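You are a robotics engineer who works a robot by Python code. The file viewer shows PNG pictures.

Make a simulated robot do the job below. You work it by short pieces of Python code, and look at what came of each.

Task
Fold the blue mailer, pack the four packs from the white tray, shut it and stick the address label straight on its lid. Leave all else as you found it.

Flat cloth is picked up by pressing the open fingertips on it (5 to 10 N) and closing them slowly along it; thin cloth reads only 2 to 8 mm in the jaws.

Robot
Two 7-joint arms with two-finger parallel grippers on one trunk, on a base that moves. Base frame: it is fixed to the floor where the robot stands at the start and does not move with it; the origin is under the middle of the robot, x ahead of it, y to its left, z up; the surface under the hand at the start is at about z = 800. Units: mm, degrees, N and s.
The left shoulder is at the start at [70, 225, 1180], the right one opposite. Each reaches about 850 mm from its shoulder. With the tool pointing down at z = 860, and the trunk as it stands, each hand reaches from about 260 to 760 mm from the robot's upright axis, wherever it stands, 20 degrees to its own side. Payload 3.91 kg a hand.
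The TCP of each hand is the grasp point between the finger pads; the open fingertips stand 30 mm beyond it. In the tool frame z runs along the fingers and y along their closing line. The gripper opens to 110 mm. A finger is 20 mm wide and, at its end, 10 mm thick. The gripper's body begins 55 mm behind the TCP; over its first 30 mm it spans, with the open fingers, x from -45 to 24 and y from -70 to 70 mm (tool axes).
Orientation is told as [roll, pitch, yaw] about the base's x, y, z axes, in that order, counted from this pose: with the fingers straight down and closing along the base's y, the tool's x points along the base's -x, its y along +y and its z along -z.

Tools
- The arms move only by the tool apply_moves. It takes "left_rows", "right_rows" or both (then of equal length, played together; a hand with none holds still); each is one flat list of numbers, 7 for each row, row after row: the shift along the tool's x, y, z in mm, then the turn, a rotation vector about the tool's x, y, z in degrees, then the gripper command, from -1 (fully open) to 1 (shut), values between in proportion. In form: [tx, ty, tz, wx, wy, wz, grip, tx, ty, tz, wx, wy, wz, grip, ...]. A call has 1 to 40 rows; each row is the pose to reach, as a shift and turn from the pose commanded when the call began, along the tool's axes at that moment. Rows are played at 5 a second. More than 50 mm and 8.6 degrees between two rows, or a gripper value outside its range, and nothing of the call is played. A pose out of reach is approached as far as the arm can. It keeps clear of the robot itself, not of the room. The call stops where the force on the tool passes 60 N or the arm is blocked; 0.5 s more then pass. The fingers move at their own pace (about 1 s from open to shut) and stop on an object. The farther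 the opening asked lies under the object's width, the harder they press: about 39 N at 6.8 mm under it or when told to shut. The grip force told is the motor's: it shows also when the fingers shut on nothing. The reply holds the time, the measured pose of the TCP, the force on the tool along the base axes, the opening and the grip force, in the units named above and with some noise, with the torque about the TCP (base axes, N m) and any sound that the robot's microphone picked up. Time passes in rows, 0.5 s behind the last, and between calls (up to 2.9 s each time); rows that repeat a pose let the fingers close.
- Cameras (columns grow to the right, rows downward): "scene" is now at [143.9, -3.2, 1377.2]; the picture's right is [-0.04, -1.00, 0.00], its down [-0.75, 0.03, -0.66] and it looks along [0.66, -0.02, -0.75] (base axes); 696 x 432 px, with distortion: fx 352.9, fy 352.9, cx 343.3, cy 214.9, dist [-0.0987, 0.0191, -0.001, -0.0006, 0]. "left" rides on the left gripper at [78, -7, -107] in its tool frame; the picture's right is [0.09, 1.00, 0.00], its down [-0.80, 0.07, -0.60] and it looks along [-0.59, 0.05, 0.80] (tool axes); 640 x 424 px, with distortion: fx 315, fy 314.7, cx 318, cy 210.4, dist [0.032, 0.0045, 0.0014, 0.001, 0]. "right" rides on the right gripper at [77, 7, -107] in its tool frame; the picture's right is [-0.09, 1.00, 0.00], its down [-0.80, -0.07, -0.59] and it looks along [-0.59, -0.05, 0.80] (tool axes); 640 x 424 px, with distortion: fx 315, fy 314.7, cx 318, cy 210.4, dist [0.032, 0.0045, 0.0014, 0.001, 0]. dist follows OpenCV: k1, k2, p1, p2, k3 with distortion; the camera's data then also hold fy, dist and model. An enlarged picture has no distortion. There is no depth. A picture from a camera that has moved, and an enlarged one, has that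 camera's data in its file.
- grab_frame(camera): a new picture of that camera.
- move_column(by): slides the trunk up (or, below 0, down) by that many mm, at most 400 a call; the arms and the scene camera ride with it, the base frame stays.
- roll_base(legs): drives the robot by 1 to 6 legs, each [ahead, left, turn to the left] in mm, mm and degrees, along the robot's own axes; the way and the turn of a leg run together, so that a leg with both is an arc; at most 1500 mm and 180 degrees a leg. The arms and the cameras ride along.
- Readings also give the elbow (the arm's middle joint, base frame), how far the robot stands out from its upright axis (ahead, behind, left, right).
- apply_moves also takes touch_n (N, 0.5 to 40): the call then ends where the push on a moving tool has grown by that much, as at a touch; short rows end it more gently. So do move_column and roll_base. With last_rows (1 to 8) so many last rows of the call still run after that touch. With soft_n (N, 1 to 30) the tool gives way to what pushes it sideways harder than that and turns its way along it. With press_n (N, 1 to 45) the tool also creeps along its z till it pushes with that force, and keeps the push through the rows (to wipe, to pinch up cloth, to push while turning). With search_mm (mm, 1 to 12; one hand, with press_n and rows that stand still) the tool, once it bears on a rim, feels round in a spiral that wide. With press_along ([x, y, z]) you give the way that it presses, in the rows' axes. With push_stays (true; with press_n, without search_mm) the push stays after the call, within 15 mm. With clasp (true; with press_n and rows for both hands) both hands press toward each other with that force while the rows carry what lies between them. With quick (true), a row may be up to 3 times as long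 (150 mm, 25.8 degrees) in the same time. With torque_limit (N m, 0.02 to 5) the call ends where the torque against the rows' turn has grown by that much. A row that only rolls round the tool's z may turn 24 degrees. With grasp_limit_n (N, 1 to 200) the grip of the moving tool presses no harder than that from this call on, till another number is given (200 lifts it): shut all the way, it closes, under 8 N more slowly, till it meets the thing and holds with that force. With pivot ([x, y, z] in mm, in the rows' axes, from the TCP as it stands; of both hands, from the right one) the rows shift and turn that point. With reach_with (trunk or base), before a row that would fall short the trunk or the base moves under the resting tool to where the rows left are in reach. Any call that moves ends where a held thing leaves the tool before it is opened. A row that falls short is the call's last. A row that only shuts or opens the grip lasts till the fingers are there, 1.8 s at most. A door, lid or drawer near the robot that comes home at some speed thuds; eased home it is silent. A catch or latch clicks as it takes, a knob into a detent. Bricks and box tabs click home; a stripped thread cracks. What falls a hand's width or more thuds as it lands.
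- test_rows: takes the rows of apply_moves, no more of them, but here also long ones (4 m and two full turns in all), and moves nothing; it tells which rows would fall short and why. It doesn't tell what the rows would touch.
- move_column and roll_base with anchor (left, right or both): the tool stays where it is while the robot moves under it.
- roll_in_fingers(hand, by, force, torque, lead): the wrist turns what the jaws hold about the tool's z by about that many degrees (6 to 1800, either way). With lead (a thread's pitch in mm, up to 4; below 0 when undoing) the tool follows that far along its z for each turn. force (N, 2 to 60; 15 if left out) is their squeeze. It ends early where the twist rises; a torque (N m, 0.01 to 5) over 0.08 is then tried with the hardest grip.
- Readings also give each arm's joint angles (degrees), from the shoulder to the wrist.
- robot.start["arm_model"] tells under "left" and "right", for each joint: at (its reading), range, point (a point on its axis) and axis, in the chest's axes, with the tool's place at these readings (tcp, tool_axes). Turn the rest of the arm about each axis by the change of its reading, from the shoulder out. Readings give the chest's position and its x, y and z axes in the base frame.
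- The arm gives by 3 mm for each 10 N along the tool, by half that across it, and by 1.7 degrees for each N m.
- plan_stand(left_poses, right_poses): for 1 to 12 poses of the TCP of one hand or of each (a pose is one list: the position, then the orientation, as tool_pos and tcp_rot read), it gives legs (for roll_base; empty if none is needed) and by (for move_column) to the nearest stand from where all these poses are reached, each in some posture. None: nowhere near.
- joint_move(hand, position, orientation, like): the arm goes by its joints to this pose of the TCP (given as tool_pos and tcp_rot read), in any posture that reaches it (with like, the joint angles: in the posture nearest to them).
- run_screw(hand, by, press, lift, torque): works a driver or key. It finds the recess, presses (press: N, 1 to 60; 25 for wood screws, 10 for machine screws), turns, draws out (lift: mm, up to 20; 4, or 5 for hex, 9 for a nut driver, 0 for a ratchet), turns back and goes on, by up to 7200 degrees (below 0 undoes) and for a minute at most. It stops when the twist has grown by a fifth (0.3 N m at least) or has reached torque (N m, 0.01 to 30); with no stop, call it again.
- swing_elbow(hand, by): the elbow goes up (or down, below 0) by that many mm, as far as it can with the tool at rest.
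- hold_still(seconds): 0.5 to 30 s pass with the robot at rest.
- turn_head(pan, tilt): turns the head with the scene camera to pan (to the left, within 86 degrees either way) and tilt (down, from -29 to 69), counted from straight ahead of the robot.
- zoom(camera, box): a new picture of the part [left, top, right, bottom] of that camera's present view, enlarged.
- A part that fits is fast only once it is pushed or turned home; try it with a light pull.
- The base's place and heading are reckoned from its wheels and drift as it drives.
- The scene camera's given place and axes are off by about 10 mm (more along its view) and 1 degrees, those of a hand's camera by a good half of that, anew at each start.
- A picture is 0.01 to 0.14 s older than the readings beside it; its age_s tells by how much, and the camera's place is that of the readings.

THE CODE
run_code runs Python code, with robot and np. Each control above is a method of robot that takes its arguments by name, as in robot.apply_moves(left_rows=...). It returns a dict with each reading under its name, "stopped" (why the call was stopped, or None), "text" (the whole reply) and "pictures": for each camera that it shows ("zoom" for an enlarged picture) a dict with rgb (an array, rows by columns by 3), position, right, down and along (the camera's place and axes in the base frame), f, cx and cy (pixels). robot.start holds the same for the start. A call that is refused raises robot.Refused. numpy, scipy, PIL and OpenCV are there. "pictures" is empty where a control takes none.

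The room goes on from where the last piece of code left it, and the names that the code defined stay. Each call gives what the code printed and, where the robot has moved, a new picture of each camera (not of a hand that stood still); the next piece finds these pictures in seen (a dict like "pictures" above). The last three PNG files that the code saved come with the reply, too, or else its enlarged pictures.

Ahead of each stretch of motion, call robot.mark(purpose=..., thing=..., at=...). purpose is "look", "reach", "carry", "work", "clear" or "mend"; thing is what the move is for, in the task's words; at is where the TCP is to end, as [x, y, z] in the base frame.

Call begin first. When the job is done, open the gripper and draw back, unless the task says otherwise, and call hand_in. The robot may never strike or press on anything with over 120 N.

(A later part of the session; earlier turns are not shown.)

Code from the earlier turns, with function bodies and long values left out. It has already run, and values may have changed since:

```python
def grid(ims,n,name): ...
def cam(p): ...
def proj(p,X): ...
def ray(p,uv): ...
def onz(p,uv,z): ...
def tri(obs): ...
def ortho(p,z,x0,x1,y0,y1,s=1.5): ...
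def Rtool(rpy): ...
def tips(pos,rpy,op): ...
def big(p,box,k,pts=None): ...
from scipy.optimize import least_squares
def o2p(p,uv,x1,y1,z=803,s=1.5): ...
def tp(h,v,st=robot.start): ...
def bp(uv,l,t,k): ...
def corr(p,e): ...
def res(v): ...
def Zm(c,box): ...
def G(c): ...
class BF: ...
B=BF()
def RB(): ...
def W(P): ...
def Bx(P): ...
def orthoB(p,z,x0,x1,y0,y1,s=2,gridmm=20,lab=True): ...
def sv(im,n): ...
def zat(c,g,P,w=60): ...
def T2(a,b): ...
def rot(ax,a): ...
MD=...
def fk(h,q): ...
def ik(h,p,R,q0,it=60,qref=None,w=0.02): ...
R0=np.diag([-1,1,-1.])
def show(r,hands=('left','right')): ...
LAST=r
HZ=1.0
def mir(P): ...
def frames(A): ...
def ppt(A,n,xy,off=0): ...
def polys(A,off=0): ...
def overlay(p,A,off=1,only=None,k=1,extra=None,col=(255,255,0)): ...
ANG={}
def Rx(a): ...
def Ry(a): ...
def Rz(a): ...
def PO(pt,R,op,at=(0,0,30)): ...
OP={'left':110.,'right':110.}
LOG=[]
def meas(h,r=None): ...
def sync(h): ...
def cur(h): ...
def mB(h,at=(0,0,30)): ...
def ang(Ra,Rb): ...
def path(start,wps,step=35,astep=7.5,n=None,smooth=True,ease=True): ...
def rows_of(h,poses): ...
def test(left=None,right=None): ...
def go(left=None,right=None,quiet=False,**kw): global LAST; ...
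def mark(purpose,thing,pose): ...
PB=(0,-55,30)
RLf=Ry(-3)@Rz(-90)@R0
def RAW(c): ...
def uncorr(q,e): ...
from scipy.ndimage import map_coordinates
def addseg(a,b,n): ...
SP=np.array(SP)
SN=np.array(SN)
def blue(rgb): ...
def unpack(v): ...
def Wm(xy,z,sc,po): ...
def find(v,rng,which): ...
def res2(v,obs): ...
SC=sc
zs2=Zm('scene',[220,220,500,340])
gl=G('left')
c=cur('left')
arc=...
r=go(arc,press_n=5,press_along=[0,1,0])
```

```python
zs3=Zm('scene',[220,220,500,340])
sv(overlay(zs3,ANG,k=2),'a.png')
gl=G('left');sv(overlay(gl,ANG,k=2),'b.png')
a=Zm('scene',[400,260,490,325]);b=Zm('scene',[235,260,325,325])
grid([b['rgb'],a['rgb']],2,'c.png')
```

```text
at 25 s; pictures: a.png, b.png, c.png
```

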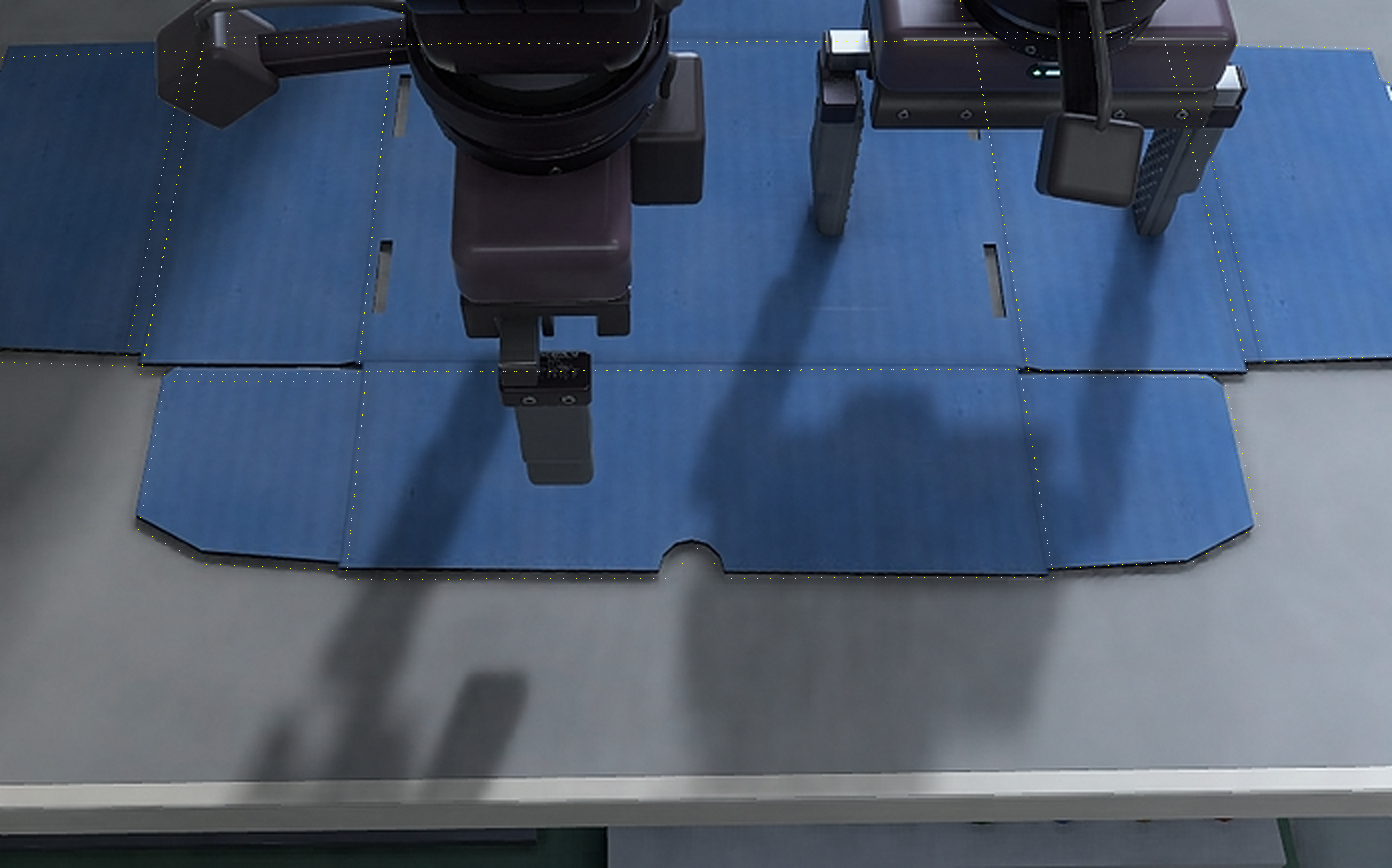

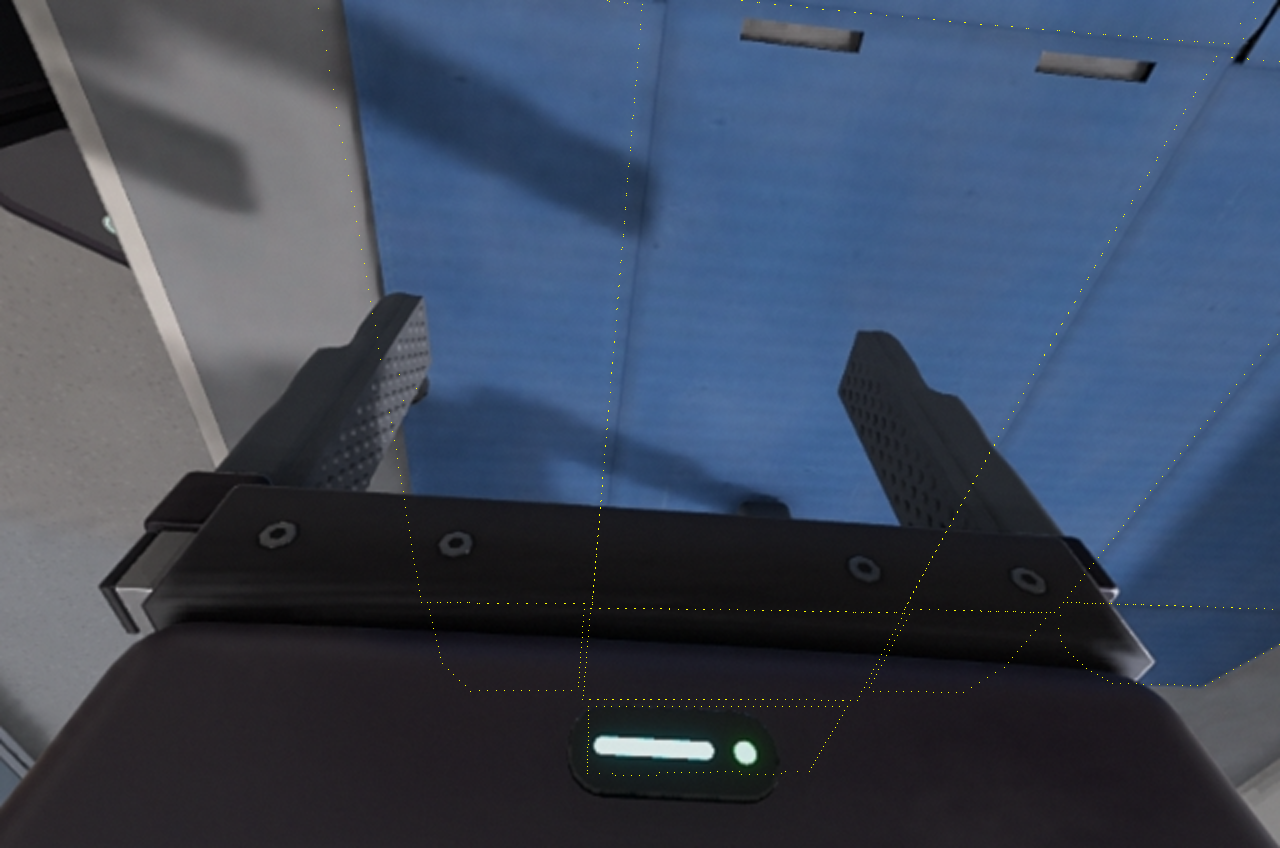

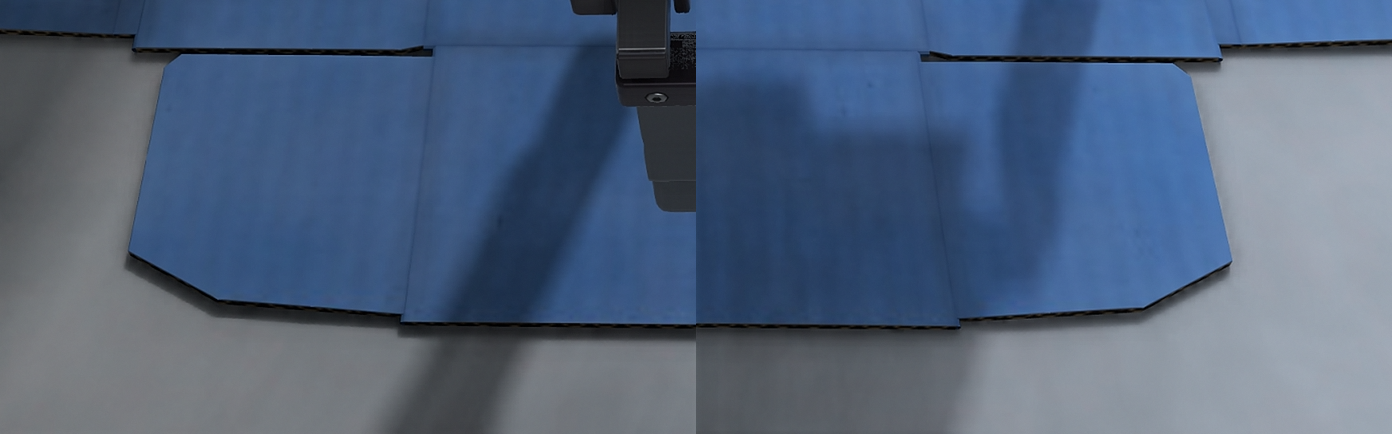

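```python
TB=(B.c.copy(),B.th)
def reg(views,mask=None,rngs=(5,3.5,3),apply=True):
    po=np.array([B.c[0],B.c[1],B.th]);z=803.0
    idx=np.arange(len(SP)) if mask is None else np.where(mask)[0]
    for rng in rngs:
        ts=np.arange(-rng,rng+.01,.2);XS=[];II=[]
        for q in views:
            bl=blue(q['rgb']);H,Wd=bl.shape
            XY=(SP[idx,None,:]+ts[None,:,None]*SN[idx,None,:]).reshape(-1,2)
            uv=proj(q,Wm(XY,z,SC,po)).reshape(len(idx),len(ts),2)
            ok=(uv[...,0]>2).all(1)&(uv[...,0]<Wd-3).all(1)&(uv[...,1]>2).all(1)&(uv[...,1]<H-3).all(1)
            pr=map_coordinates(bl,[uv[...,1],uv[...,0]],order=1)
            for i in np.where(ok)[0]:
                a=pr[i,:3].mean();b=pr[i].min()
                if a<25 or b>0.5*a: continue
                j=np.argmax(pr[i]<(a+max(b,0))/2)
                if 2<j<len(ts)-2: II.append(idx[i]);XS.append(onz(q,(uv[i,j]+uv[i,j-1])/2,z)[0,:2])
        XS=np.array(XS);II=np.array(II)
        so=least_squares(lambda p:(((XS-p[:2])@Rz(p[2])[:2,:2]/SC-SP[II])*SN[II]).sum(1),po,loss='soft_l1');po=so.x
    print('reg',len(II),np.round(po,2).tolist(),'was',B.c[:2],round(B.th,2),'rms',round(float(np.sqrt(np.mean(so.fun**2))),2))
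    if apply: B.c[:2]=po[:2];B.th=po[2]
B.c[2]=800.7
reg([Zm('scene',[190,100,530,325])],apply=False);reg([G('left')],apply=False)
reg([Zm('scene',[190,100,530,325]),G('left'),G('right')])
YE=189.5;HE=117.4
RLe=Rx(-2)@Rz(-180)@R0
def PBo(op): return (0,-op/2,30)
app=path(cur('left'),[PO([-112,170,35],Rx(-2)@Rz(-165)@R0,100,PBo(100)),PO([-112,194,3],RLe,100,PBo(100))],step=25)
def fork(par,n,A,a_pt,d_ear,flip=1,op=2):
    # tool on panel n: fingertip at flat point a_pt, pointing along flat direction d_ear
    R,t=frames(A)[n];z=R@np.array([*d_ear,0.]);z/=np.linalg.norm(z);y=-R[:,2]*flip
    return PO(R@np.array([*a_pt,HZ])+t,np.c_[np.cross(y,z),y,z],op)
def frontfork(th,be,psi): return fork('F','eFL',{'F':th,'eFL':be},(-76.7-47+15*np.sin(np.radians(psi)),HE+47-15*np.cos(np.radians(psi))),(np.sin(np.radians(psi)),-np.cos(np.radians(psi))),-1)
seq=[frontfork(0,45,0),frontfork(30,41,20),frontfork(60,26,38),frontfork(90,0,45),frontfork(120,0,45),frontfork(90,0,50),frontfork(90,60,65),frontfork(90,120,70)]
for s in seq: print(s[0],s[1][:,2].round(2).tolist(),s[1][:,0].round(2).tolist())
test(app[::2]+[app[-1]]+seq)
```

```text
reg 103 [591.48, -154.57, -17.08] was [ 588.5 -153.9] -16.32 rms 0.23
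reg 30 [592.57, -155.24, -16.91] was [ 588.5 -153.9] -16.32 rms 0.39
reg 148 [591.61, -154.52, -17.12] was [ 588.5 -153.9] -16.32 rms 0.64
[-123.7  161.2   44.8] [0.0, -0.71, -0.71] [1.0, 0.0, 0.0]
[-101.8  163.5   61.8] [-0.01, -0.71, -0.7] [0.93, 0.26, -0.28]
[-82.5 170.3  62.6] [0.01, -0.71, -0.71] [0.63, 0.55, -0.55]
[-76.7 175.   58.6] [0.0, -0.71, -0.71] [0.0, 0.71, -0.71]
[-47.9 175.   50.9] [-0.35, -0.71, -0.61] [-0.35, 0.71, -0.61]
[-76.7 174.   59.5] [0.0, -0.64, -0.77] [0.0, 0.77, -0.64]
[-30.5 144.1  61.6] [-0.37, -0.21, -0.91] [0.78, 0.45, -0.42]
[-31.6  91.3  62.1] [-0.3, 0.17, -0.94] [0.81, -0.47, -0.34]
test: every row is in reach
at 25 s; pictures: scene, 087_zoom.png, 089_zoom.png
```

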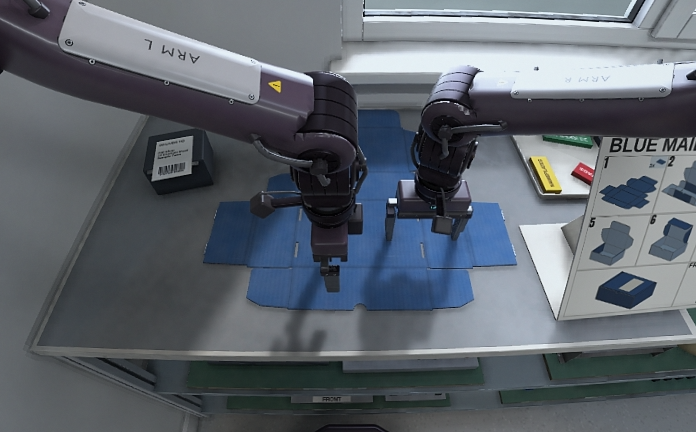

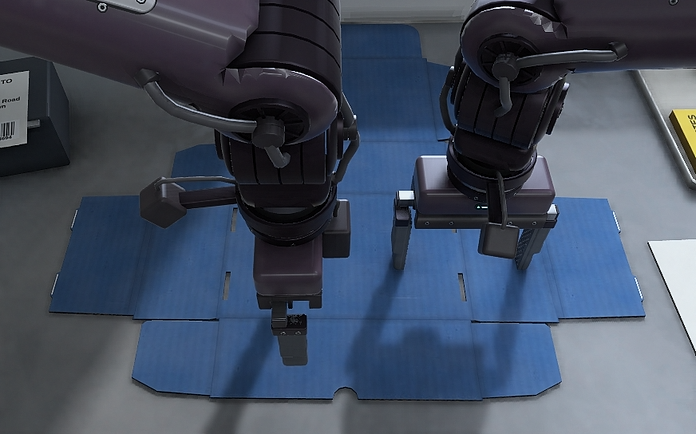

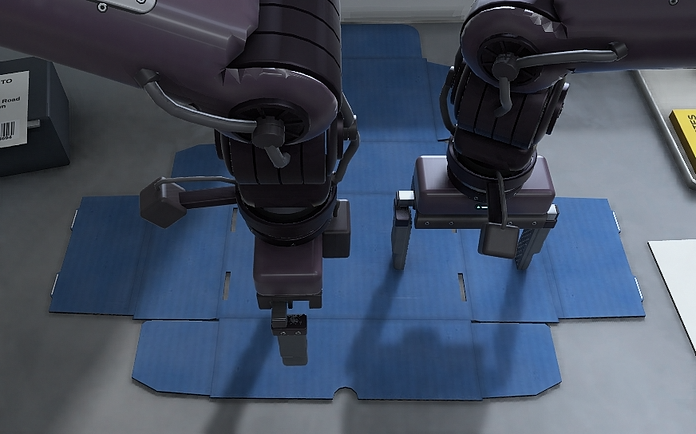

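```python
mark("reach","blue mailer's front-left ear",app[-1])
r=go(app,quiet=True)
r=go(path(cur('left'),[PO([-112,194,-3],RLe,100,PBo(100))],step=1.3,ease=False),touch_n=2)
print('pad',mB('left',PBo(100)))
c=cur('left')
r=go([(c[0],c[1],0)]*3,grasp_limit_n=4)
op=r['left_opening'];print('pad',mB('left',PBo(op)),np.array(r.get('left_mean force',[0,0,0]))@RB());show(r,['right'])
sv(Zm('left',[150,70,350,270])['rgb'],'a.png')
```

```text
t 29.8 stopped: stopped in row 4 (left hand): the force on the tool changed by as much as was asked; the commanded pose now lies on the row's line, as far along as the tool got
l tcp [-111.3  145.    30.6] tip [-111.3  144.     0.6] rpyB [   1.8    0.1 -180. ] F [-0.5  0.   0.4] T [0.06, 0.06, 0.03] op 101.0 gf 0.0
   q [108.2, 31.6, -128.7, 113.7, -55.9, 3.4, -12.6] elbow [-196.9  380.7  448.1]
  > left joints allow a turn about the tool's z of: [160.0, -190.0]
  > stopped in row 4 (left hand): the force on the tool changed by as much as was asked; the commanded pose now lies on the row's line, as far along as the tool got
pad [-111.3  194.    -1. ]
t 35.4 stopped: None
l tcp [-111.9  148.3   30.9] tip [-111.9  147.7    0.9] rpyB [   1.3    0.  -179.8] F [-0.7  6.   1.7] T [0.09, -0.01, -0.01] op 87.1 gf 3.3
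   q [108.2, 31.5, -128.7, 113.6, -56.3, 3.5, -12.5] elbow [-196.9  380.7  448.1]
  > left joints allow a turn about the tool's z of: [160.0, -190.0]
pad [-112.1  191.2   -0.1] [-0.7  4.   1.8]
t 35.4 stopped: None
r tcp [ -11.1 -115.2   32.1] tip [ -11.  -115.2    2.1] rpyB [ 0.  -0.2  0.4] F [-0.2 -2.9 20.5] T [-0.04, 0.06, -0.3] op 110.0 gf 0.1
   q [99.6, 25.4, -119.5, 89.4, -64.5, 8.6, 153.9] elbow [-171.5 -325.7  415.6]
  > left joints allow a turn about the tool's z of: [160.0, -190.0]
at 35 s; pictures: scene, left, a.png
```

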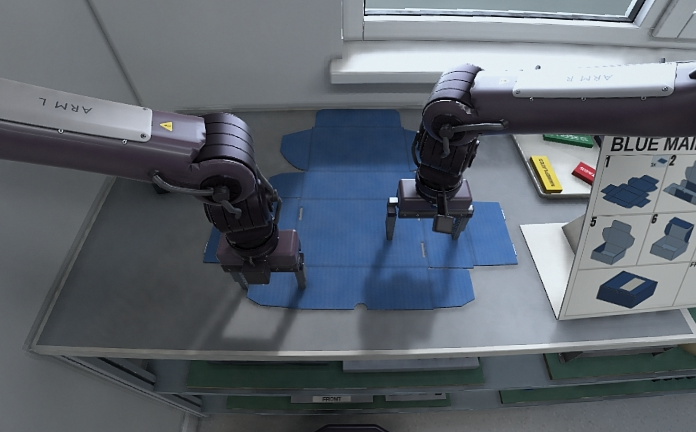

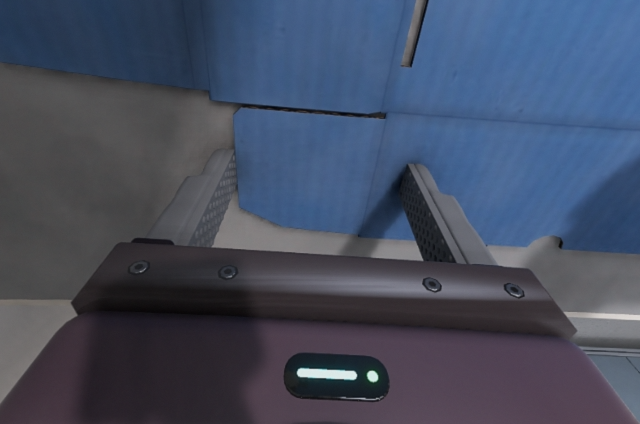

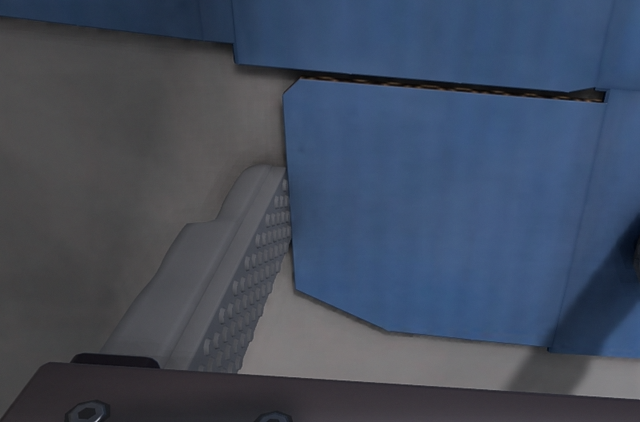

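```python
c=cur('left');C_E=c
def earc(a,extra): 
    a=np.radians(a);return (C_E[0]+np.array([0,-72*(1-np.cos(a))-extra,72*np.sin(a)]),C_E[1],0)
arc=[earc(2,.6),earc(5,1.2),earc(9,1.8),earc(13,2.2),earc(15,2.4),earc(15,2.4),earc(15,2.4)]
mark("work","blue mailer's front-left ear",arc[-1])
r=go(arc)
op=r['left_opening'];print('pad',mB('left',PBo(op)),np.array(r.get('left_mean force',[0,0,0]))@RB())
sv(Zm('left',[150,70,350,270])['rgb'],'a.png')
```

```text
t 36.9 stopped: None
l tcp [-114.2  146.4   50.5] tip [-114.2  145.8   20.5] rpyB [   1.1    0.  -179.7] F [-1.9  8.7  1.4] T [0.34, 0.04, 0.12] op 83.2 gf 4.3
   q [110.5, 31.9, -127.1, 115.3, -58.6, 5.3, -11.1] elbow [-203.7  381.9  456.1]
  > left joints allow a turn about the tool's z of: [170.0, -190.0]
pad [-114.4  187.4   19.7] [-2.   8.8  1.3]
at 37 s; pictures: scene, left, a.png
```

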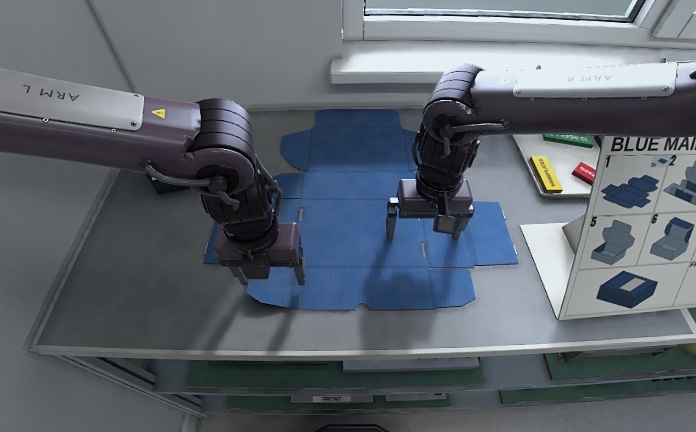

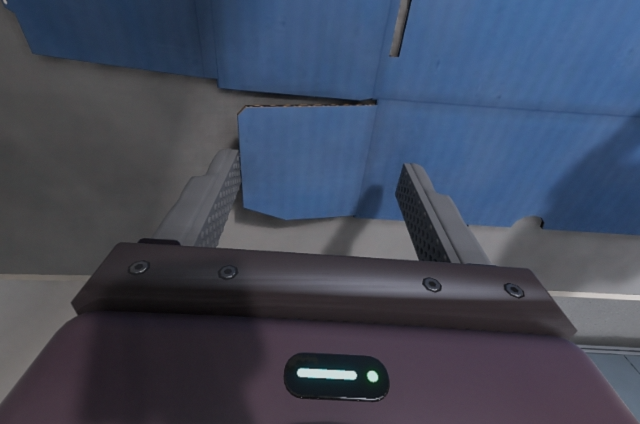

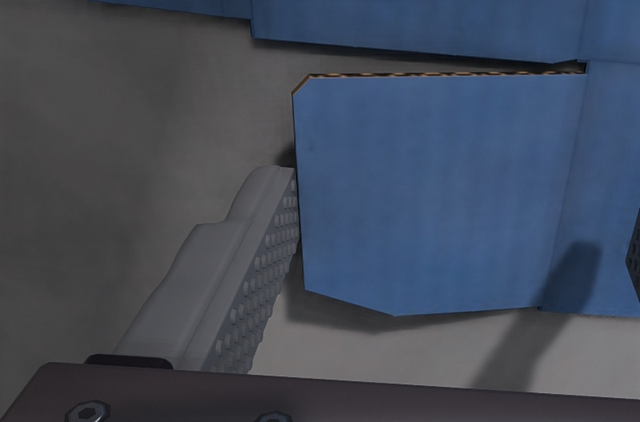

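```python
c=cur('left');op0=r['left_opening'];pad0=c[0]+c[1]@np.array(PBo(op0));print(pad0)
def earc2(a,lean,extra):
    a=np.radians(a);a0=np.radians(15)
    return PO(pad0+np.array([0,-72*(np.cos(a0)-np.cos(a))-extra,72*(np.sin(a)-np.sin(a0))]),Rx(-lean)@c[1],op0,PBo(op0))[:2]+(0,)
arc=[earc2(a,l,e) for a,l,e in[(18,1,.2),(23,3,.5),(28,6,.8),(33,9,1),(38,12,1.2),(42,15,1.4),(45,17,1.5),(45,17,1.5),(45,17,1.5)]]
mark("work","blue mailer's front-left ear",arc[-1])
r=go(arc)
op=r['left_opening'];print('pad',mB('left',PBo(op)),np.array(r.get('left_mean force',[0,0,0]))@RB())
sv(Zm('left',[150,70,450,270])['rgb'],'a.png')
```

```text
[-111.3  180.8   17.9]
t 39.2 stopped: None
l tcp [-112.2  131.6   92.2] tip [-112.1  121.8   63.8] rpyB [  19.     0.2 -179.7] F [-0.7  0.4 -0.6] T [0.01, 0.0, 0.01] op 69.0 gf 0.1
   q [112.5, 48.0, -123.8, 120.6, -50.2, 10.7, -19.0] elbow [-255.6  449.4  447.3]
  > left joints allow a turn about the tool's z of: [160.0, -190.0]
pad [-112.2  154.5   52.6] [ 0.  -0.4  0.1]
at 39 s; pictures: scene, left, a.png
```

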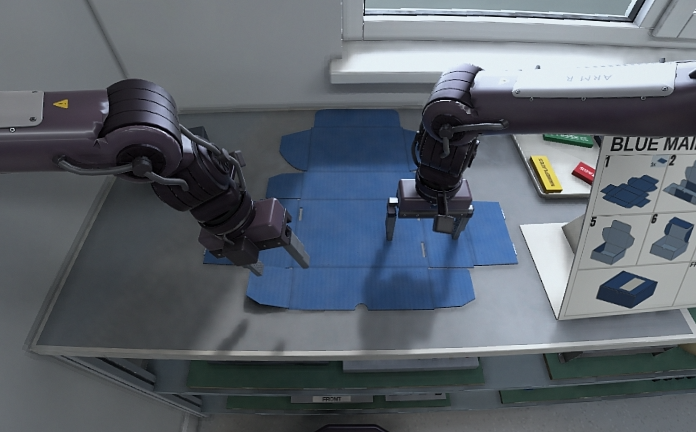

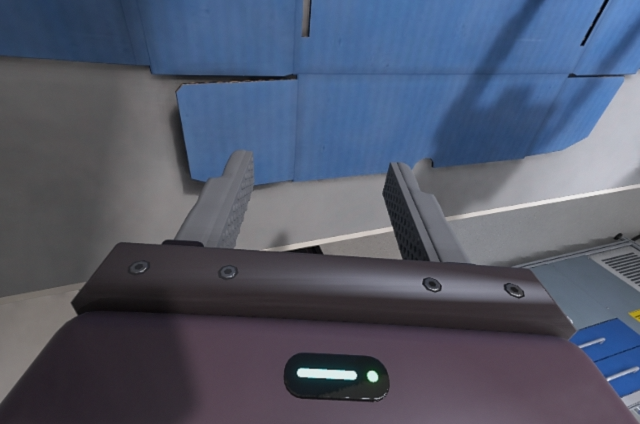

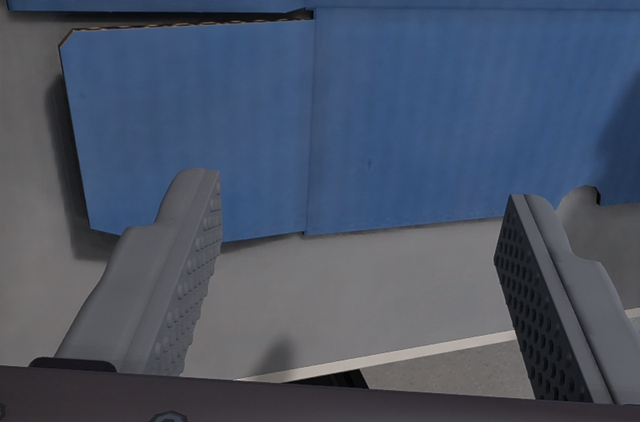

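```python
r=robot.grab_frame(camera='left');print(r['text'][:300])
zl=Zm('left',[130,40,430,240]);zs=Zm('scene',[220,230,380,330])
reg([Zm('scene',[190,100,530,325]),G('left'),G('right')],mask=~((SP[:,0]<-80)&(SP[:,1]>120)))
ex=[polys({'eFL':a},1)['eFL'] for a in(5,15)]
sv(overlay(zl,{'eFL':10},k=2,extra=ex),'a.png');sv(overlay(zs,{'eFL':10},k=2,extra=ex),'b.png')
```

```text
taken
reg 146 [591.11, -154.79, -16.75] was [ 591.6 -154.5] -17.12 rms 0.86
at 41 s; pictures: a.png, b.png
```

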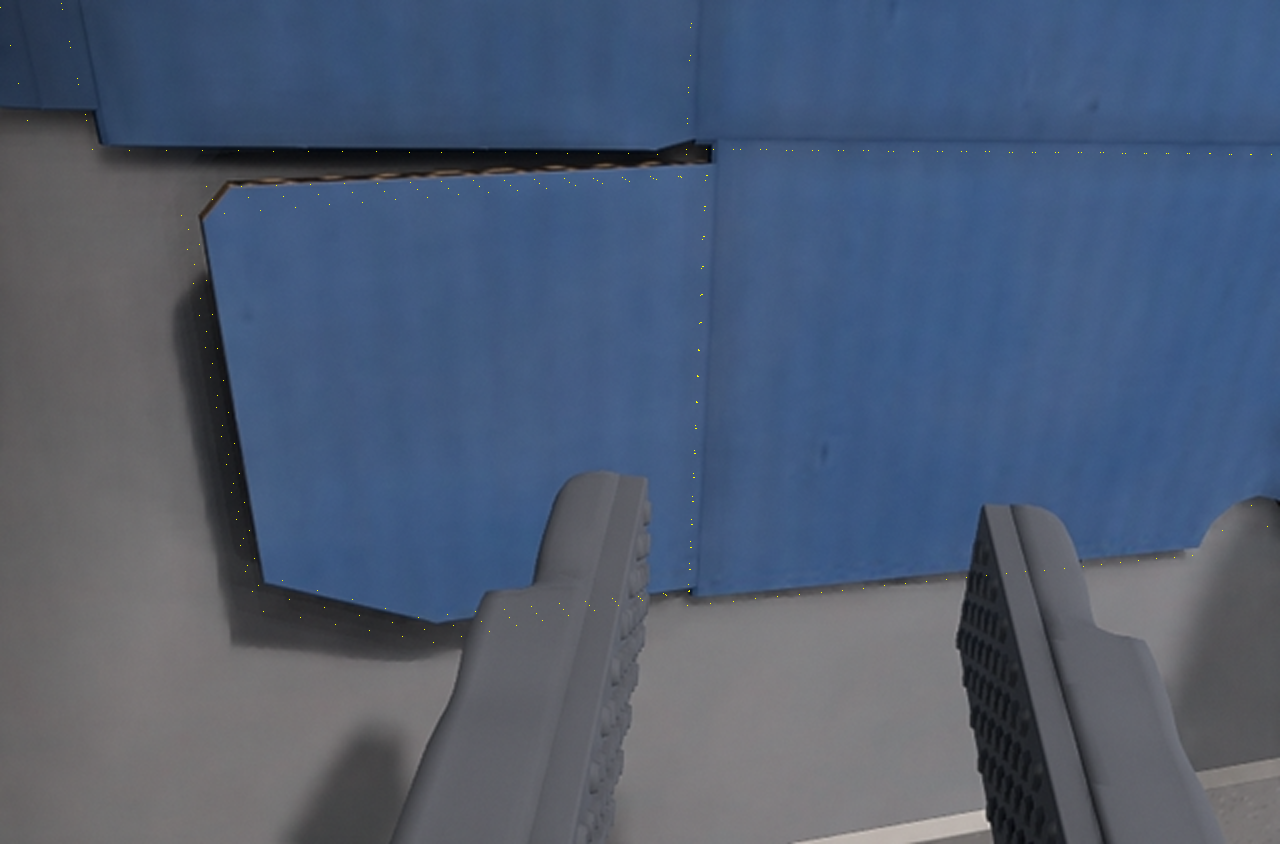

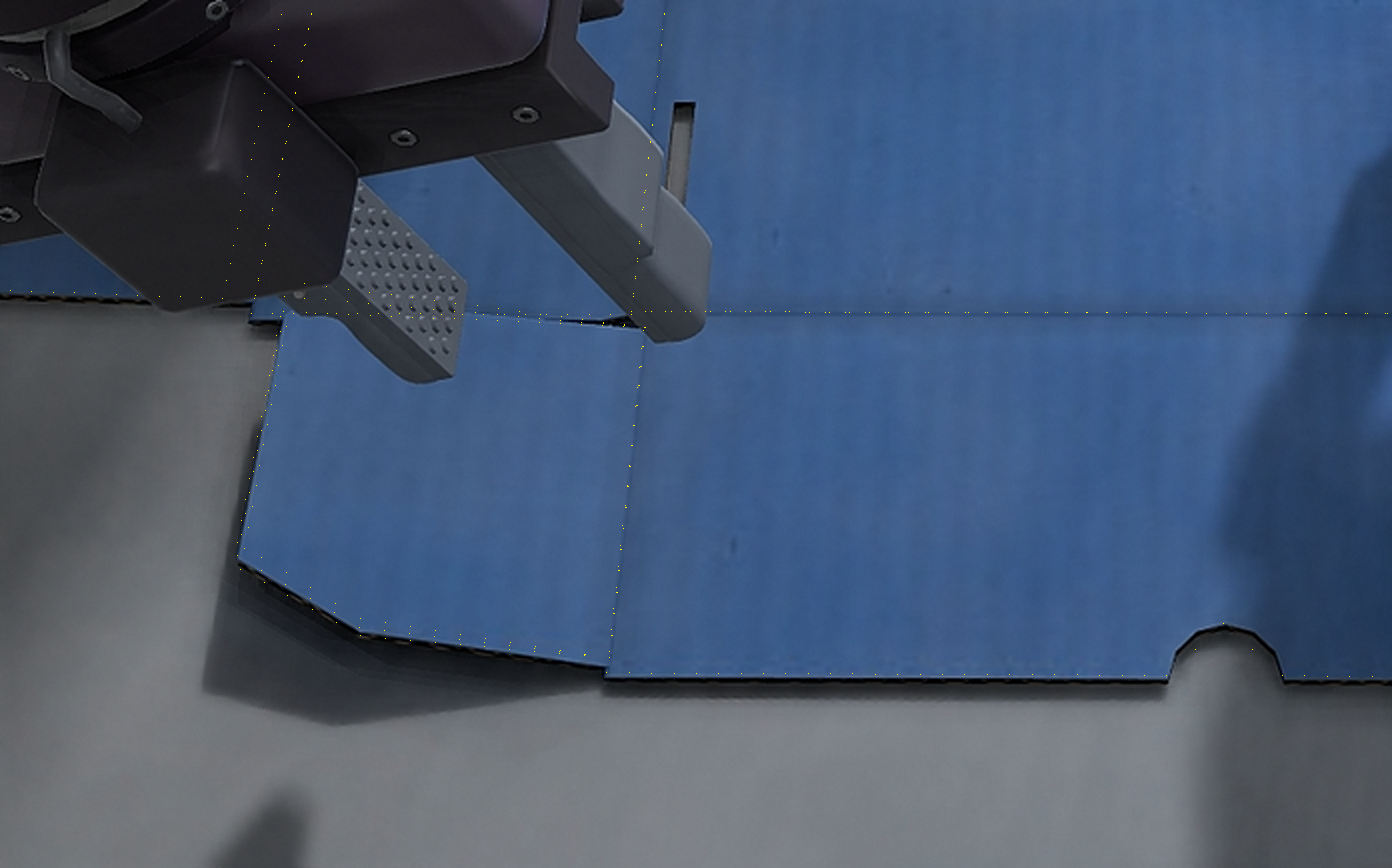

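```python
LE=72.1
def under(xc,be,lean,s,op,gap=0,Rb=Rz(-180)@R0,hy=HE,L=LE,sg=1,ysign=-1):
    # pad of the outer finger touches the flap's lower edge, s mm above the fingertip
    b=np.radians(be);R=Rx(-lean*sg)@Rb
    e=np.array([xc,sg*(hy+L*np.cos(b)+np.sin(b)),HZ+L*np.sin(b)-np.cos(b)])
    return PO(e,R,op,(0,ysign*(op/2-gap),30-s))
OP['left']=40.
xc=-123.7
pin=frontfork(0,45,0)
w1=[under(xc,10,23,-28,40,7),under(xc,10,25,-5,40,5),under(xc,10,25,8,40,3)]
w2=[under(xc,11,25,9,40,0),under(xc,25,38,11,40,0),under(xc,36,43,23,22,0),under(xc,45,45,40,8,0),pin]
pl=path(cur('left'),w1,step=12)
pl2=path(w1[-1],w2,step=8,astep=4)
for p in pl+pl2: print(p[0]+p[1]@np.array(PBo(p[2])),round(p[2],1))
print(under(xc,45,45,40,2,0)[0],pin[0])
```

```text
[-112.8  157.3   56.7] 40.0
[-116.   173.7   55. ] 40.0
[-119.2  188.4   51.7] 40.0
[-121.7  199.1   46.9] 40.0
[-123.3  204.9   40.8] 40.0
[-123.7  205.5   33.8] 40.0
[-123.7  199.3   21.6] 40.0
[-123.7  193.    11.3] 40.0
[-123.7  187.9    4. ] 40.0
[-123.7  184.     6.6] 40.0
[-123.7  181.8   11.7] 40.0
[-123.7  179.2   18.2] 40.0
[-123.7  176.5   21.9] 40.0
[-123.7  163.3   25.2] 24.9
[-123.7  151.6   25.2] 16.3
[-123.7  142.4   23.7] 10.2
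[-123.7  140.7   22.9] 2.0
[-123.7  161.3   44.9] [-123.7  161.2   44.8]
at 41 s; pictures: none, as the robot has not moved
```

```python
w1=[under(xc,10,24,-22,40,6),under(xc,10,25,-3,40,4),under(xc,10,25,7,40,2.5)]
pl=path(cur('left'),w1,step=14)
pl2=path(w1[-1],w2,step=7,astep=4)
mark("reach","blue mailer's front-left ear",pin)
r=go(pl+pl2+[pin]*3,grasp_limit_n=200)
print(np.array(r.get('left_mean force',[0,0,0]))@RB())
sv(overlay(Zm('scene',[200,200,400,330]),{'eFL':45},k=2),'a.png')
```

```text
t 44.4 stopped: stopped in row 12 (left hand): the arm was blocked (hand on something outside); the commanded pose is now the measured one
l tcp [-123.6  172.9   47.4] tip [-123.8  158.3   21.2] rpyB [ 29.2  -0.1 179.5] F [-0.8  2.8 -0.5] T [0.04, 0.05, 0.01] op 44.0 gf 1.0
   q [101.5, 64.3, -123.4, 118.8, -44.2, 12.0, -37.8] elbow [-306.7  500.   394.4]
  > left joints allow a turn about the tool's z of: [140.0, -210.0]
  > the left forearm leant on something, up to 46 N
  > hardest press of base, trunk or arm so far: 39 N
  > stops so far: 1
  > stopped in row 12 (left hand): the arm was blocked (hand on something outside); the commanded pose is now the measured one
[0. 0. 0.]
at 44 s; hardest press of base, trunk or arm so far: 39 N; pictures: scene, left, a.png
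```

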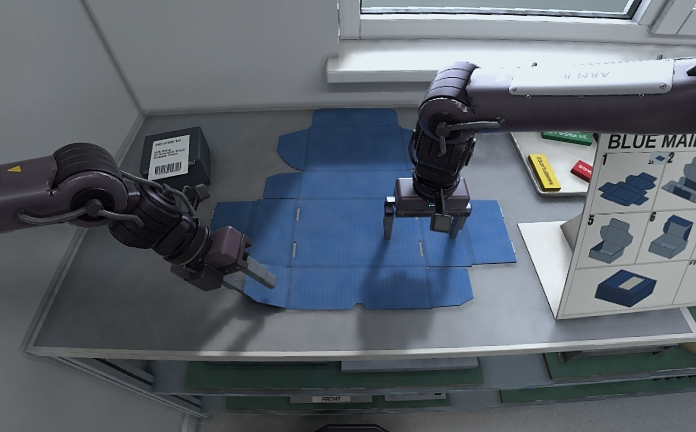

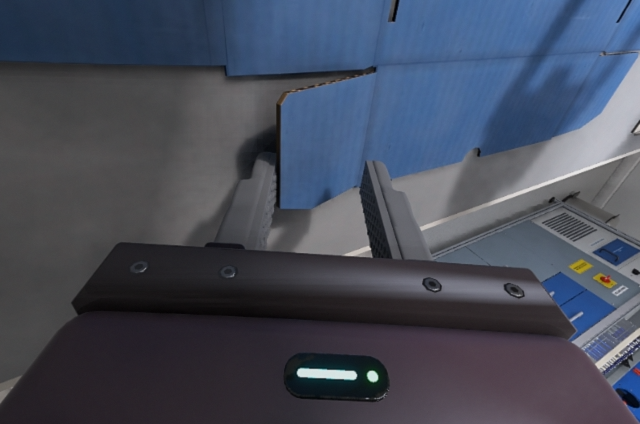

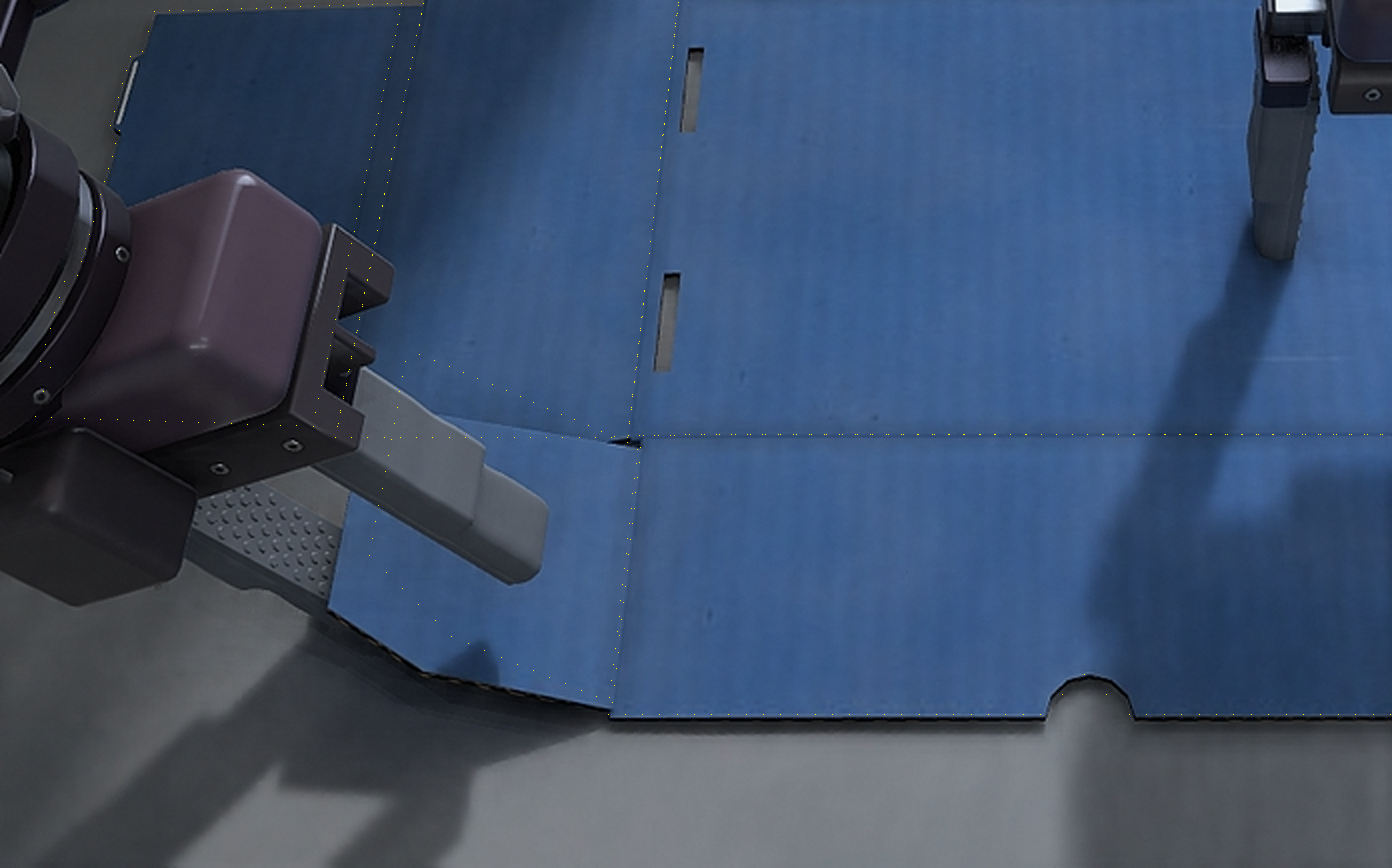

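```python
print(LAST['text'])
def chest(r=None):
    r=r or LAST;return np.array(r['chest position']),np.array(r['chest axes']).T
def toC(pose,ch): c,Rc=ch;return Rc.T@(W(pose[0])-c),Rc.T@RB()@pose[1]
def armpts(h,q,ch): c,Rc=ch;p,R,P,A=fk(h,q);return Bx(P@Rc.T+c)
def sim(h,poses,q0=None,ch=None,**kw):
    ch=ch or chest();q=np.array(LAST[h+'_joint angles'] if q0 is None else q0,float);out=[]
    for ps in poses:
        p,R=toC(ps,ch);q,e,a,P=ik(h,p,R,q,**kw);out.append((q,e,a,armpts(h,q,ch)))
    return out
def posB(r,h): return (Bx(r[h+'_tool_pos']),RB().T@Rtool(r[h+'_tcp_rot']),0)
for a,b in zip(LOG,LOG[1:]):
    A_,B_=posB(a,'left'),posB(b,'left')
    if np.linalg.norm(A_[0]-B_[0])<15:continue
    o=sim('left',path(A_,[B_],step=10,astep=3),a['left_joint angles'],chest(b))[-1]
    print('real',b['left_joint angles'],Bx(b['left_elbow']));print(' sim',o[0],o[3][3])
print(armpts('left',LAST['left_joint angles'],chest()))
```

```text
time: 44.4
left_tool_pos: [522.6, 46.4, 848.1]
left_tcp_rot: [29.2, -0.1, 162.7]
left_force: [0.0, 2.9, -0.5]
left_wrist_torque: [0.05, 0.04, 0.01]
left_opening: 44.0
left_grip_force: 1.0
left_joint angles: [101.5, 64.3, -123.4, 118.8, -44.2, 12.0, -37.8]
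left_elbow: [441.5, 412.4, 1195.1]
right_tool_pos: [547.7, -262.5, 832.2]
right_tcp_rot: [0.1, -0.2, -16.1]
right_force: [3.6, 1.2, 14.2]
right_still pressing with: 20
right_wrist_torque: [-0.03, 0.02, -0.07]
right_opening: 109.8
right_grip_force: 0.1
right_joint angles: [100.0, 24.7, -119.3, 89.5, -65.0, 8.7, 154.0]
right_elbow: [331.1, -414.2, 1213.9]
left joints allow a turn about the tool's z of: [140.0, -210.0]
the left forearm leant on something, up to 46 N
trunk travel left (down, up): [-671.0, 269.0]
robot x, y, heading: [96.7, 7.5, -16.7]
stands out: [558.0, 265.0, 559.0, 419.0]
chest position: [98.9, -0.4, 1176.4]
chest axes: [[0.958, -0.2868, -0.0029], [0.2868, 0.958, 0.0049], [0.0014, -0.0055, 1.0]]
head pan, tilt: [-0.1, 52.1]
hardest press of base, trunk or arm so far: 39 N
stops so far: 1
stopped in row 12 (left hand): the arm was blocked (hand on something outside); the commanded pose is now the measured one
real [114.0, 11.8, -125.1, 106.5, -55.0, 11.0, 92.6] [-175.9  285.   485.9]
 sim [ 114.    11.1 -125.9  105.6  -54.1   11.5   92.4] [-176.3  280.5  490.6]
real [109.3, 10.1, -127.7, 107.0, -52.3, 5.5, 94.1] [-166.1  274.7  467.7]
 sim [ 108.7    9.9 -127.8  106.1  -52.4    5.6   93.7] [-165.7  274.9  464.7]
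real [113.4, 11.7, -125.0, 104.2, -55.5, 11.7, 90.8] [-173.4  282.5  487.6]
 sim [ 113.5   11.1 -125.8  103.4  -54.6   12.5   90.6] [-174.3  280.8  488.6]
real [108.6, 31.8, -128.6, 114.2, -56.1, 3.5, -12.4] [-197.9  384.9  449.1]
 sim [ 121.3   18.8 -146.9  115.   -36.2   10.6   -4.5] [-199.5  325.2  513. ]
real [110.5, 31.9, -127.1, 115.3, -58.6, 5.3, -11.1] [-200.9  383.6  456.1]
 sim [ 110.4   31.6 -127.5  114.4  -58.2    5.8  -11.6] [-203.2  384.1  458. ]
real [112.5, 48.0, -123.8, 120.6, -50.2, 10.7, -19.0] [-252.3  451.4  447.3]
 sim [ 112.6   47.2 -124.7  119.4  -49.3   11.3  -19.2] [-249.8  447.6  450.7]
real [101.5, 64.3, -123.4, 118.8, -44.2, 12.0, -37.8] [-306.7  500.   394.4]
 sim [ 106.7   61.9 -130.5  118.4  -40.3   13.3  -36.3] [-299.2  488.7  410.4]
[[-450.8  161.2  376.7]
 [-450.9  231.2  377. ]
 [-412.7  312.3  385.3]
 [-306.7  494.4  396.6]
 [-137.6  293.3  284.5]
 [-125.3  265.8  215.8]
 [-125.4  239.   167.8]]
at 44 s; hardest press of base, trunk or arm so far: 39 N; pictures: none, as the robot has not moved
```

```python
def nullscan(h,pose,q0,ch,n=60,st=4):
    p,R=toC(pose,ch);q,e,a,P=ik(h,p,R,q0)
    if e>1 or a>1:return []
    out=[q];rng=MD[h]['rng']
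    for sg in(1,-1):
        qq=q.copy();prev=None;L=[]
        for k in range(n):
            pp,RR,P,A=fk(h,qq);J=np.r_[np.cross(A,pp-P).T,200*A.T];nv=np.linalg.svd(J)[2][-1]
            if prev is None: nv=nv*sg*np.sign(nv[2]+1e-9)
            elif nv@prev<0: nv=-nv
            prev=nv;q2=qq+st*nv
            if (q2<rng[:,0]).any() or (q2>rng[:,1]).any():break
            qq,e,a,P=ik(h,p,R,q2,it=5);L.append(qq)
        out=out+L if sg>0 else L[::-1]+out
    return out
sync('left');OP['left']=40
for q in nullscan('left',cur('left'),LAST['left_joint angles'],chest())[::4]: print(q,armpts('left',q,chest())[3])
def stand(x,y,hd,dz=0):
    Rc=RB()@Rz(hd);return (W([x+3,y,1180+dz-B.c[2]]),Rc)
def backfork(th,be,psi,flip=1): return fork('K','eKL',{'K':th,'eKL':be},(75.9+47-15*np.sin(np.radians(psi)),HE+47-15*np.cos(np.radians(psi))),(-np.sin(np.radians(psi)),-np.cos(np.radians(psi))),flip)
print('robot now',Bx([96.7,7.5,0]),-16.7-B.th)
for st in[(-523,-40,-15,0),(-523,-40,-15,-100),(-515,-40,-20,-60),(-515,-50,0,-100)]:
    ch=stand(*st);print(st)
    sq=path(cur('left'),[pin]+seq+[PO([122,194,0],Rx(-2)@R0,100,(0,50,30)),backfork(0,45,0),backfork(45,35,30),backfork(90,0,45),backfork(120,0,45),backfork(90,60,60),backfork(90,115,70)],step=20,astep=8,smooth=False)
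    o=sim('left',sq,ch=ch)
    print(' maxerr',max(x[1] for x in o).round(1),max(x[2] for x in o).round(1),'max elbow y',max(x[3][3][1] for x in o).round(),'max reach',max(np.linalg.norm(x[3][5]-x[3][1]) for x in o).round(),'bad',[i for i,x in enumerate(o) if x[1]>2 or x[2]>1],len(o))
    o=sim('right',[cur('right')],ch=ch)[0];print(' R',o[0],round(o[1],1),o[3][3])
```

```text
[ 117.4   56.  -145.2  119.   -30.7   15.5  -32.2] [-286.4  473.4  445.5]
[ 109.8   60.5 -134.6  118.5  -37.9   14.   -35.3] [-296.   485.4  419.5]
[ 101.1   63.7 -123.4  118.   -44.    12.3  -37.8] [-303.8  492.8  396.2]
[  91.8   65.7 -112.   117.5  -49.1   10.8  -39.8] [-310.4  497.1  375.4]
[  82.1   66.7 -100.4  117.1  -53.7    9.2  -41.6] [-316.2  499.2  356.1]
[ 72.3  66.9 -88.8 116.6 -58.    7.5 -43.2] [-321.5  499.7  337.5]
[ 62.5  66.4 -77.1 116.1 -62.3   5.7 -44.8] [-326.5  498.7  318.7]
[ 52.9  65.  -65.5 115.5 -66.8   3.7 -46.3] [-331.6  495.9  298.6]
[ 43.8  62.5 -54.  114.8 -71.8   1.2 -47.9] [-336.8  490.6  276.2]
[ 35.4  58.8 -42.9 114.  -77.6  -1.9 -49.6] [-342.3  481.6  250.7]
robot now [-520.2   12.9 -800.7] 0.05102199277397901
(-523, -40, -15, 0)
 maxerr 94.9 65.2 max elbow y 458.0 max reach 647.0 bad [57, 58, 59, 60, 61, 62, 63, 64, 65, 66, 67, 68, 69, 70, 71, 72, 73, 74, 75, 76, 77, 78, 79, 80, 81, 82, 83, 84, 85, 86, 87, 88, 89, 90, 91, 92, 93, 94, 95, 96, 97, 98, 99, 100, 101, 102, 103, 104] 105
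 R [  95.1   -7.5 -118.    63.1  -66.2   17.5  147.3] 0.0 [-215.9 -295.9  397.9]
(-523, -40, -15, -100)
 maxerr 134.9 62.0 max elbow y 458.0 max reach 599.0 bad [56, 57, 58, 59, 60, 61, 62, 63, 64, 65, 66, 67, 68, 69, 70, 71, 72, 73, 74, 75, 76, 77, 78, 79, 80, 81, 82, 83, 84, 85, 86, 87, 88, 89, 90, 91, 92, 93, 94, 95, 96, 97, 98, 99, 100, 101, 102, 103, 104] 105
 R [ 106.2   -5.1 -112.6   68.   -73.6   24.2  147.7] 0.0 [-226.1 -305.2  356.3]
(-515, -40, -20, -60)
 maxerr 139.1 66.7 max elbow y 445.0 max reach 612.0 bad [56, 57, 58, 59, 60, 61, 62, 63, 64, 65, 66, 67, 68, 69, 70, 71, 72, 73, 74, 75, 76, 77, 78, 79, 80, 81, 82, 83, 84, 85, 86, 87, 88, 89, 90, 91, 92, 93, 94, 95, 96, 97, 98, 99, 100, 101, 102, 103, 104] 105
 R [ 101.6  -12.6 -114.6   62.4  -70.7   22.8  145.7] 0.1 [-231.9 -292.9  370.8]
(-515, -50, 0, -100)
 maxerr 93.1 55.1 max elbow y 470.0 max reach 599.0 bad [57, 58, 59, 60, 61, 62, 63, 64, 65, 66, 67, 68, 69, 70, 71, 72, 73, 74, 75, 76, 77, 78, 79, 80, 81, 82, 83, 84, 85, 86, 87, 88, 89, 90, 91, 92, 93, 94, 95, 96, 97, 98, 99, 100, 101, 102, 103, 104] 105
 R [ 107.8   18.1 -112.    89.   -74.    17.6  159.4] 0.0 [-167.9 -350.6  362.8]
at 44 s; hardest press of base, trunk or arm so far: 39 N; pictures: none, as the robot has not moved
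```

```python
def best(h,pose,ch,seeds=None,n=12):
    p,R=toC(pose,ch);rs=np.random.RandomState(0);b=None
    base=np.array([105,20,-120,80,-55,20,0.])
    for j7 in(-120,-40,40,120):
        q0=base.copy();q0[6]=j7
        q,e,a,P=ik(h,p,R,q0,it=80)
        if b is None or e+3*a<b[1]+3*b[2]-.3:b=(q,e,a)
    return b
for st in[(-520,-45,0,-100),(-520,-45,-15,-60),(-515,-45,-22,-60),(-515,-45,-22,-120)]:
    ch=stand(*st);print(st,'shoulder',armpts('left',MD['left']['at'],ch)[1])
    for flip in(1,-1):
        Rb=R0 if flip>0 else Rz(-180)@R0
        L=[PO([115,194,0],Rx(-2)@Rb,90,(0,45*flip,30)),backfork(0,45,0,flip),backfork(45,35,30,flip),backfork(90,0,45,flip),backfork(120,0,45,flip),backfork(90,60,60,flip),backfork(90,115,70,flip)]
        print('  flip',flip,[(int(b[1]),int(b[2]),int(b[0][6])) for b in[best('left',p,ch) for p in L]])
    b=best('right',cur('right'),ch);print('  R',b)
```

```text
(-520, -45, 0, -100) shoulder [-451.7  180.1  279.7]
  flip 1 [(0, 0, 119), (0, 0, 100), (0, 0, 69), (0, 0, 24), (0, 0, 18), (0, 0, 108), (0, 0, -168)]
  flip -1 [(0, 0, -59), (0, 0, -73), (0, 0, -94), (0, 0, -138), (0, 0, -148), (0, 0, -67), (0, 0, 0)]
  R (array([  99.6,   20.3, -100.8,   85.6,  -83.3,    9.9,  154.3]), np.float64(0.0020804117847249576), np.float64(0.0003297763142835561))
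(-520, -45, -15, -60) shoulder [-395.7  155.5  319.7]
  flip 1 [(0, 0, 129), (0, 0, 114), (0, 0, 79), (0, 0, 30), (0, 0, 22), (0, 0, 106), (0, 0, -165)]
  flip -1 [(0, 0, -49), (0, 0, -62), (0, 0, -91), (0, 0, -142), (0, 0, -158), (0, 0, -72), (0, 0, 7)]
  R (array([ 91.4,  -3.9, -97.7,  61.9, -83.9,   5.3, 140.4]), np.float64(0.0027267592450788843), np.float64(0.0005091964143419189))
(-515, -45, -22, -60) shoulder [-367.1  139.2  319.7]
  flip 1 [(0, 0, 131), (0, 0, 117), (0, 0, 85), (0, 0, 29), (0, 0, 17), (0, 0, 103), (0, 0, -165)]
  flip -1 [(0, 0, -47), (0, 0, -60), (0, 0, -93), (0, 0, -148), (0, 0, -165), (0, 0, -76), (0, 0, 9)]
  R (array([ 91.4, -15.2, -98.5,  51.7, -83.9,   6.9, 134.5]), np.float64(0.0007474645173109566), np.float64(0.00023750500005608353))
(-515, -45, -22, -120) shoulder [-367.1  139.2  259.7]
  flip 1 [(0, 0, 131), (0, 0, 117), (0, 0, 84), (0, 0, 29), (0, 0, 19), (0, 0, 109), (0, 0, -167)]
  flip -1 [(0, 0, -48), (0, 0, -61), (0, 0, -94), (0, 0, -150), (0, 0, -163), (0, 0, -71), (0, 0, 10)]
  R (array([ 102. ,  -15.2, -102.3,   55.4,  -83.9,   18.7,  137.6]), np.float64(0.0011447469650843955), np.float64(0.000305137296793387))
at 44 s; hardest press of base, trunk or arm so far: 39 N; pictures: none, as the robot has not moved
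```

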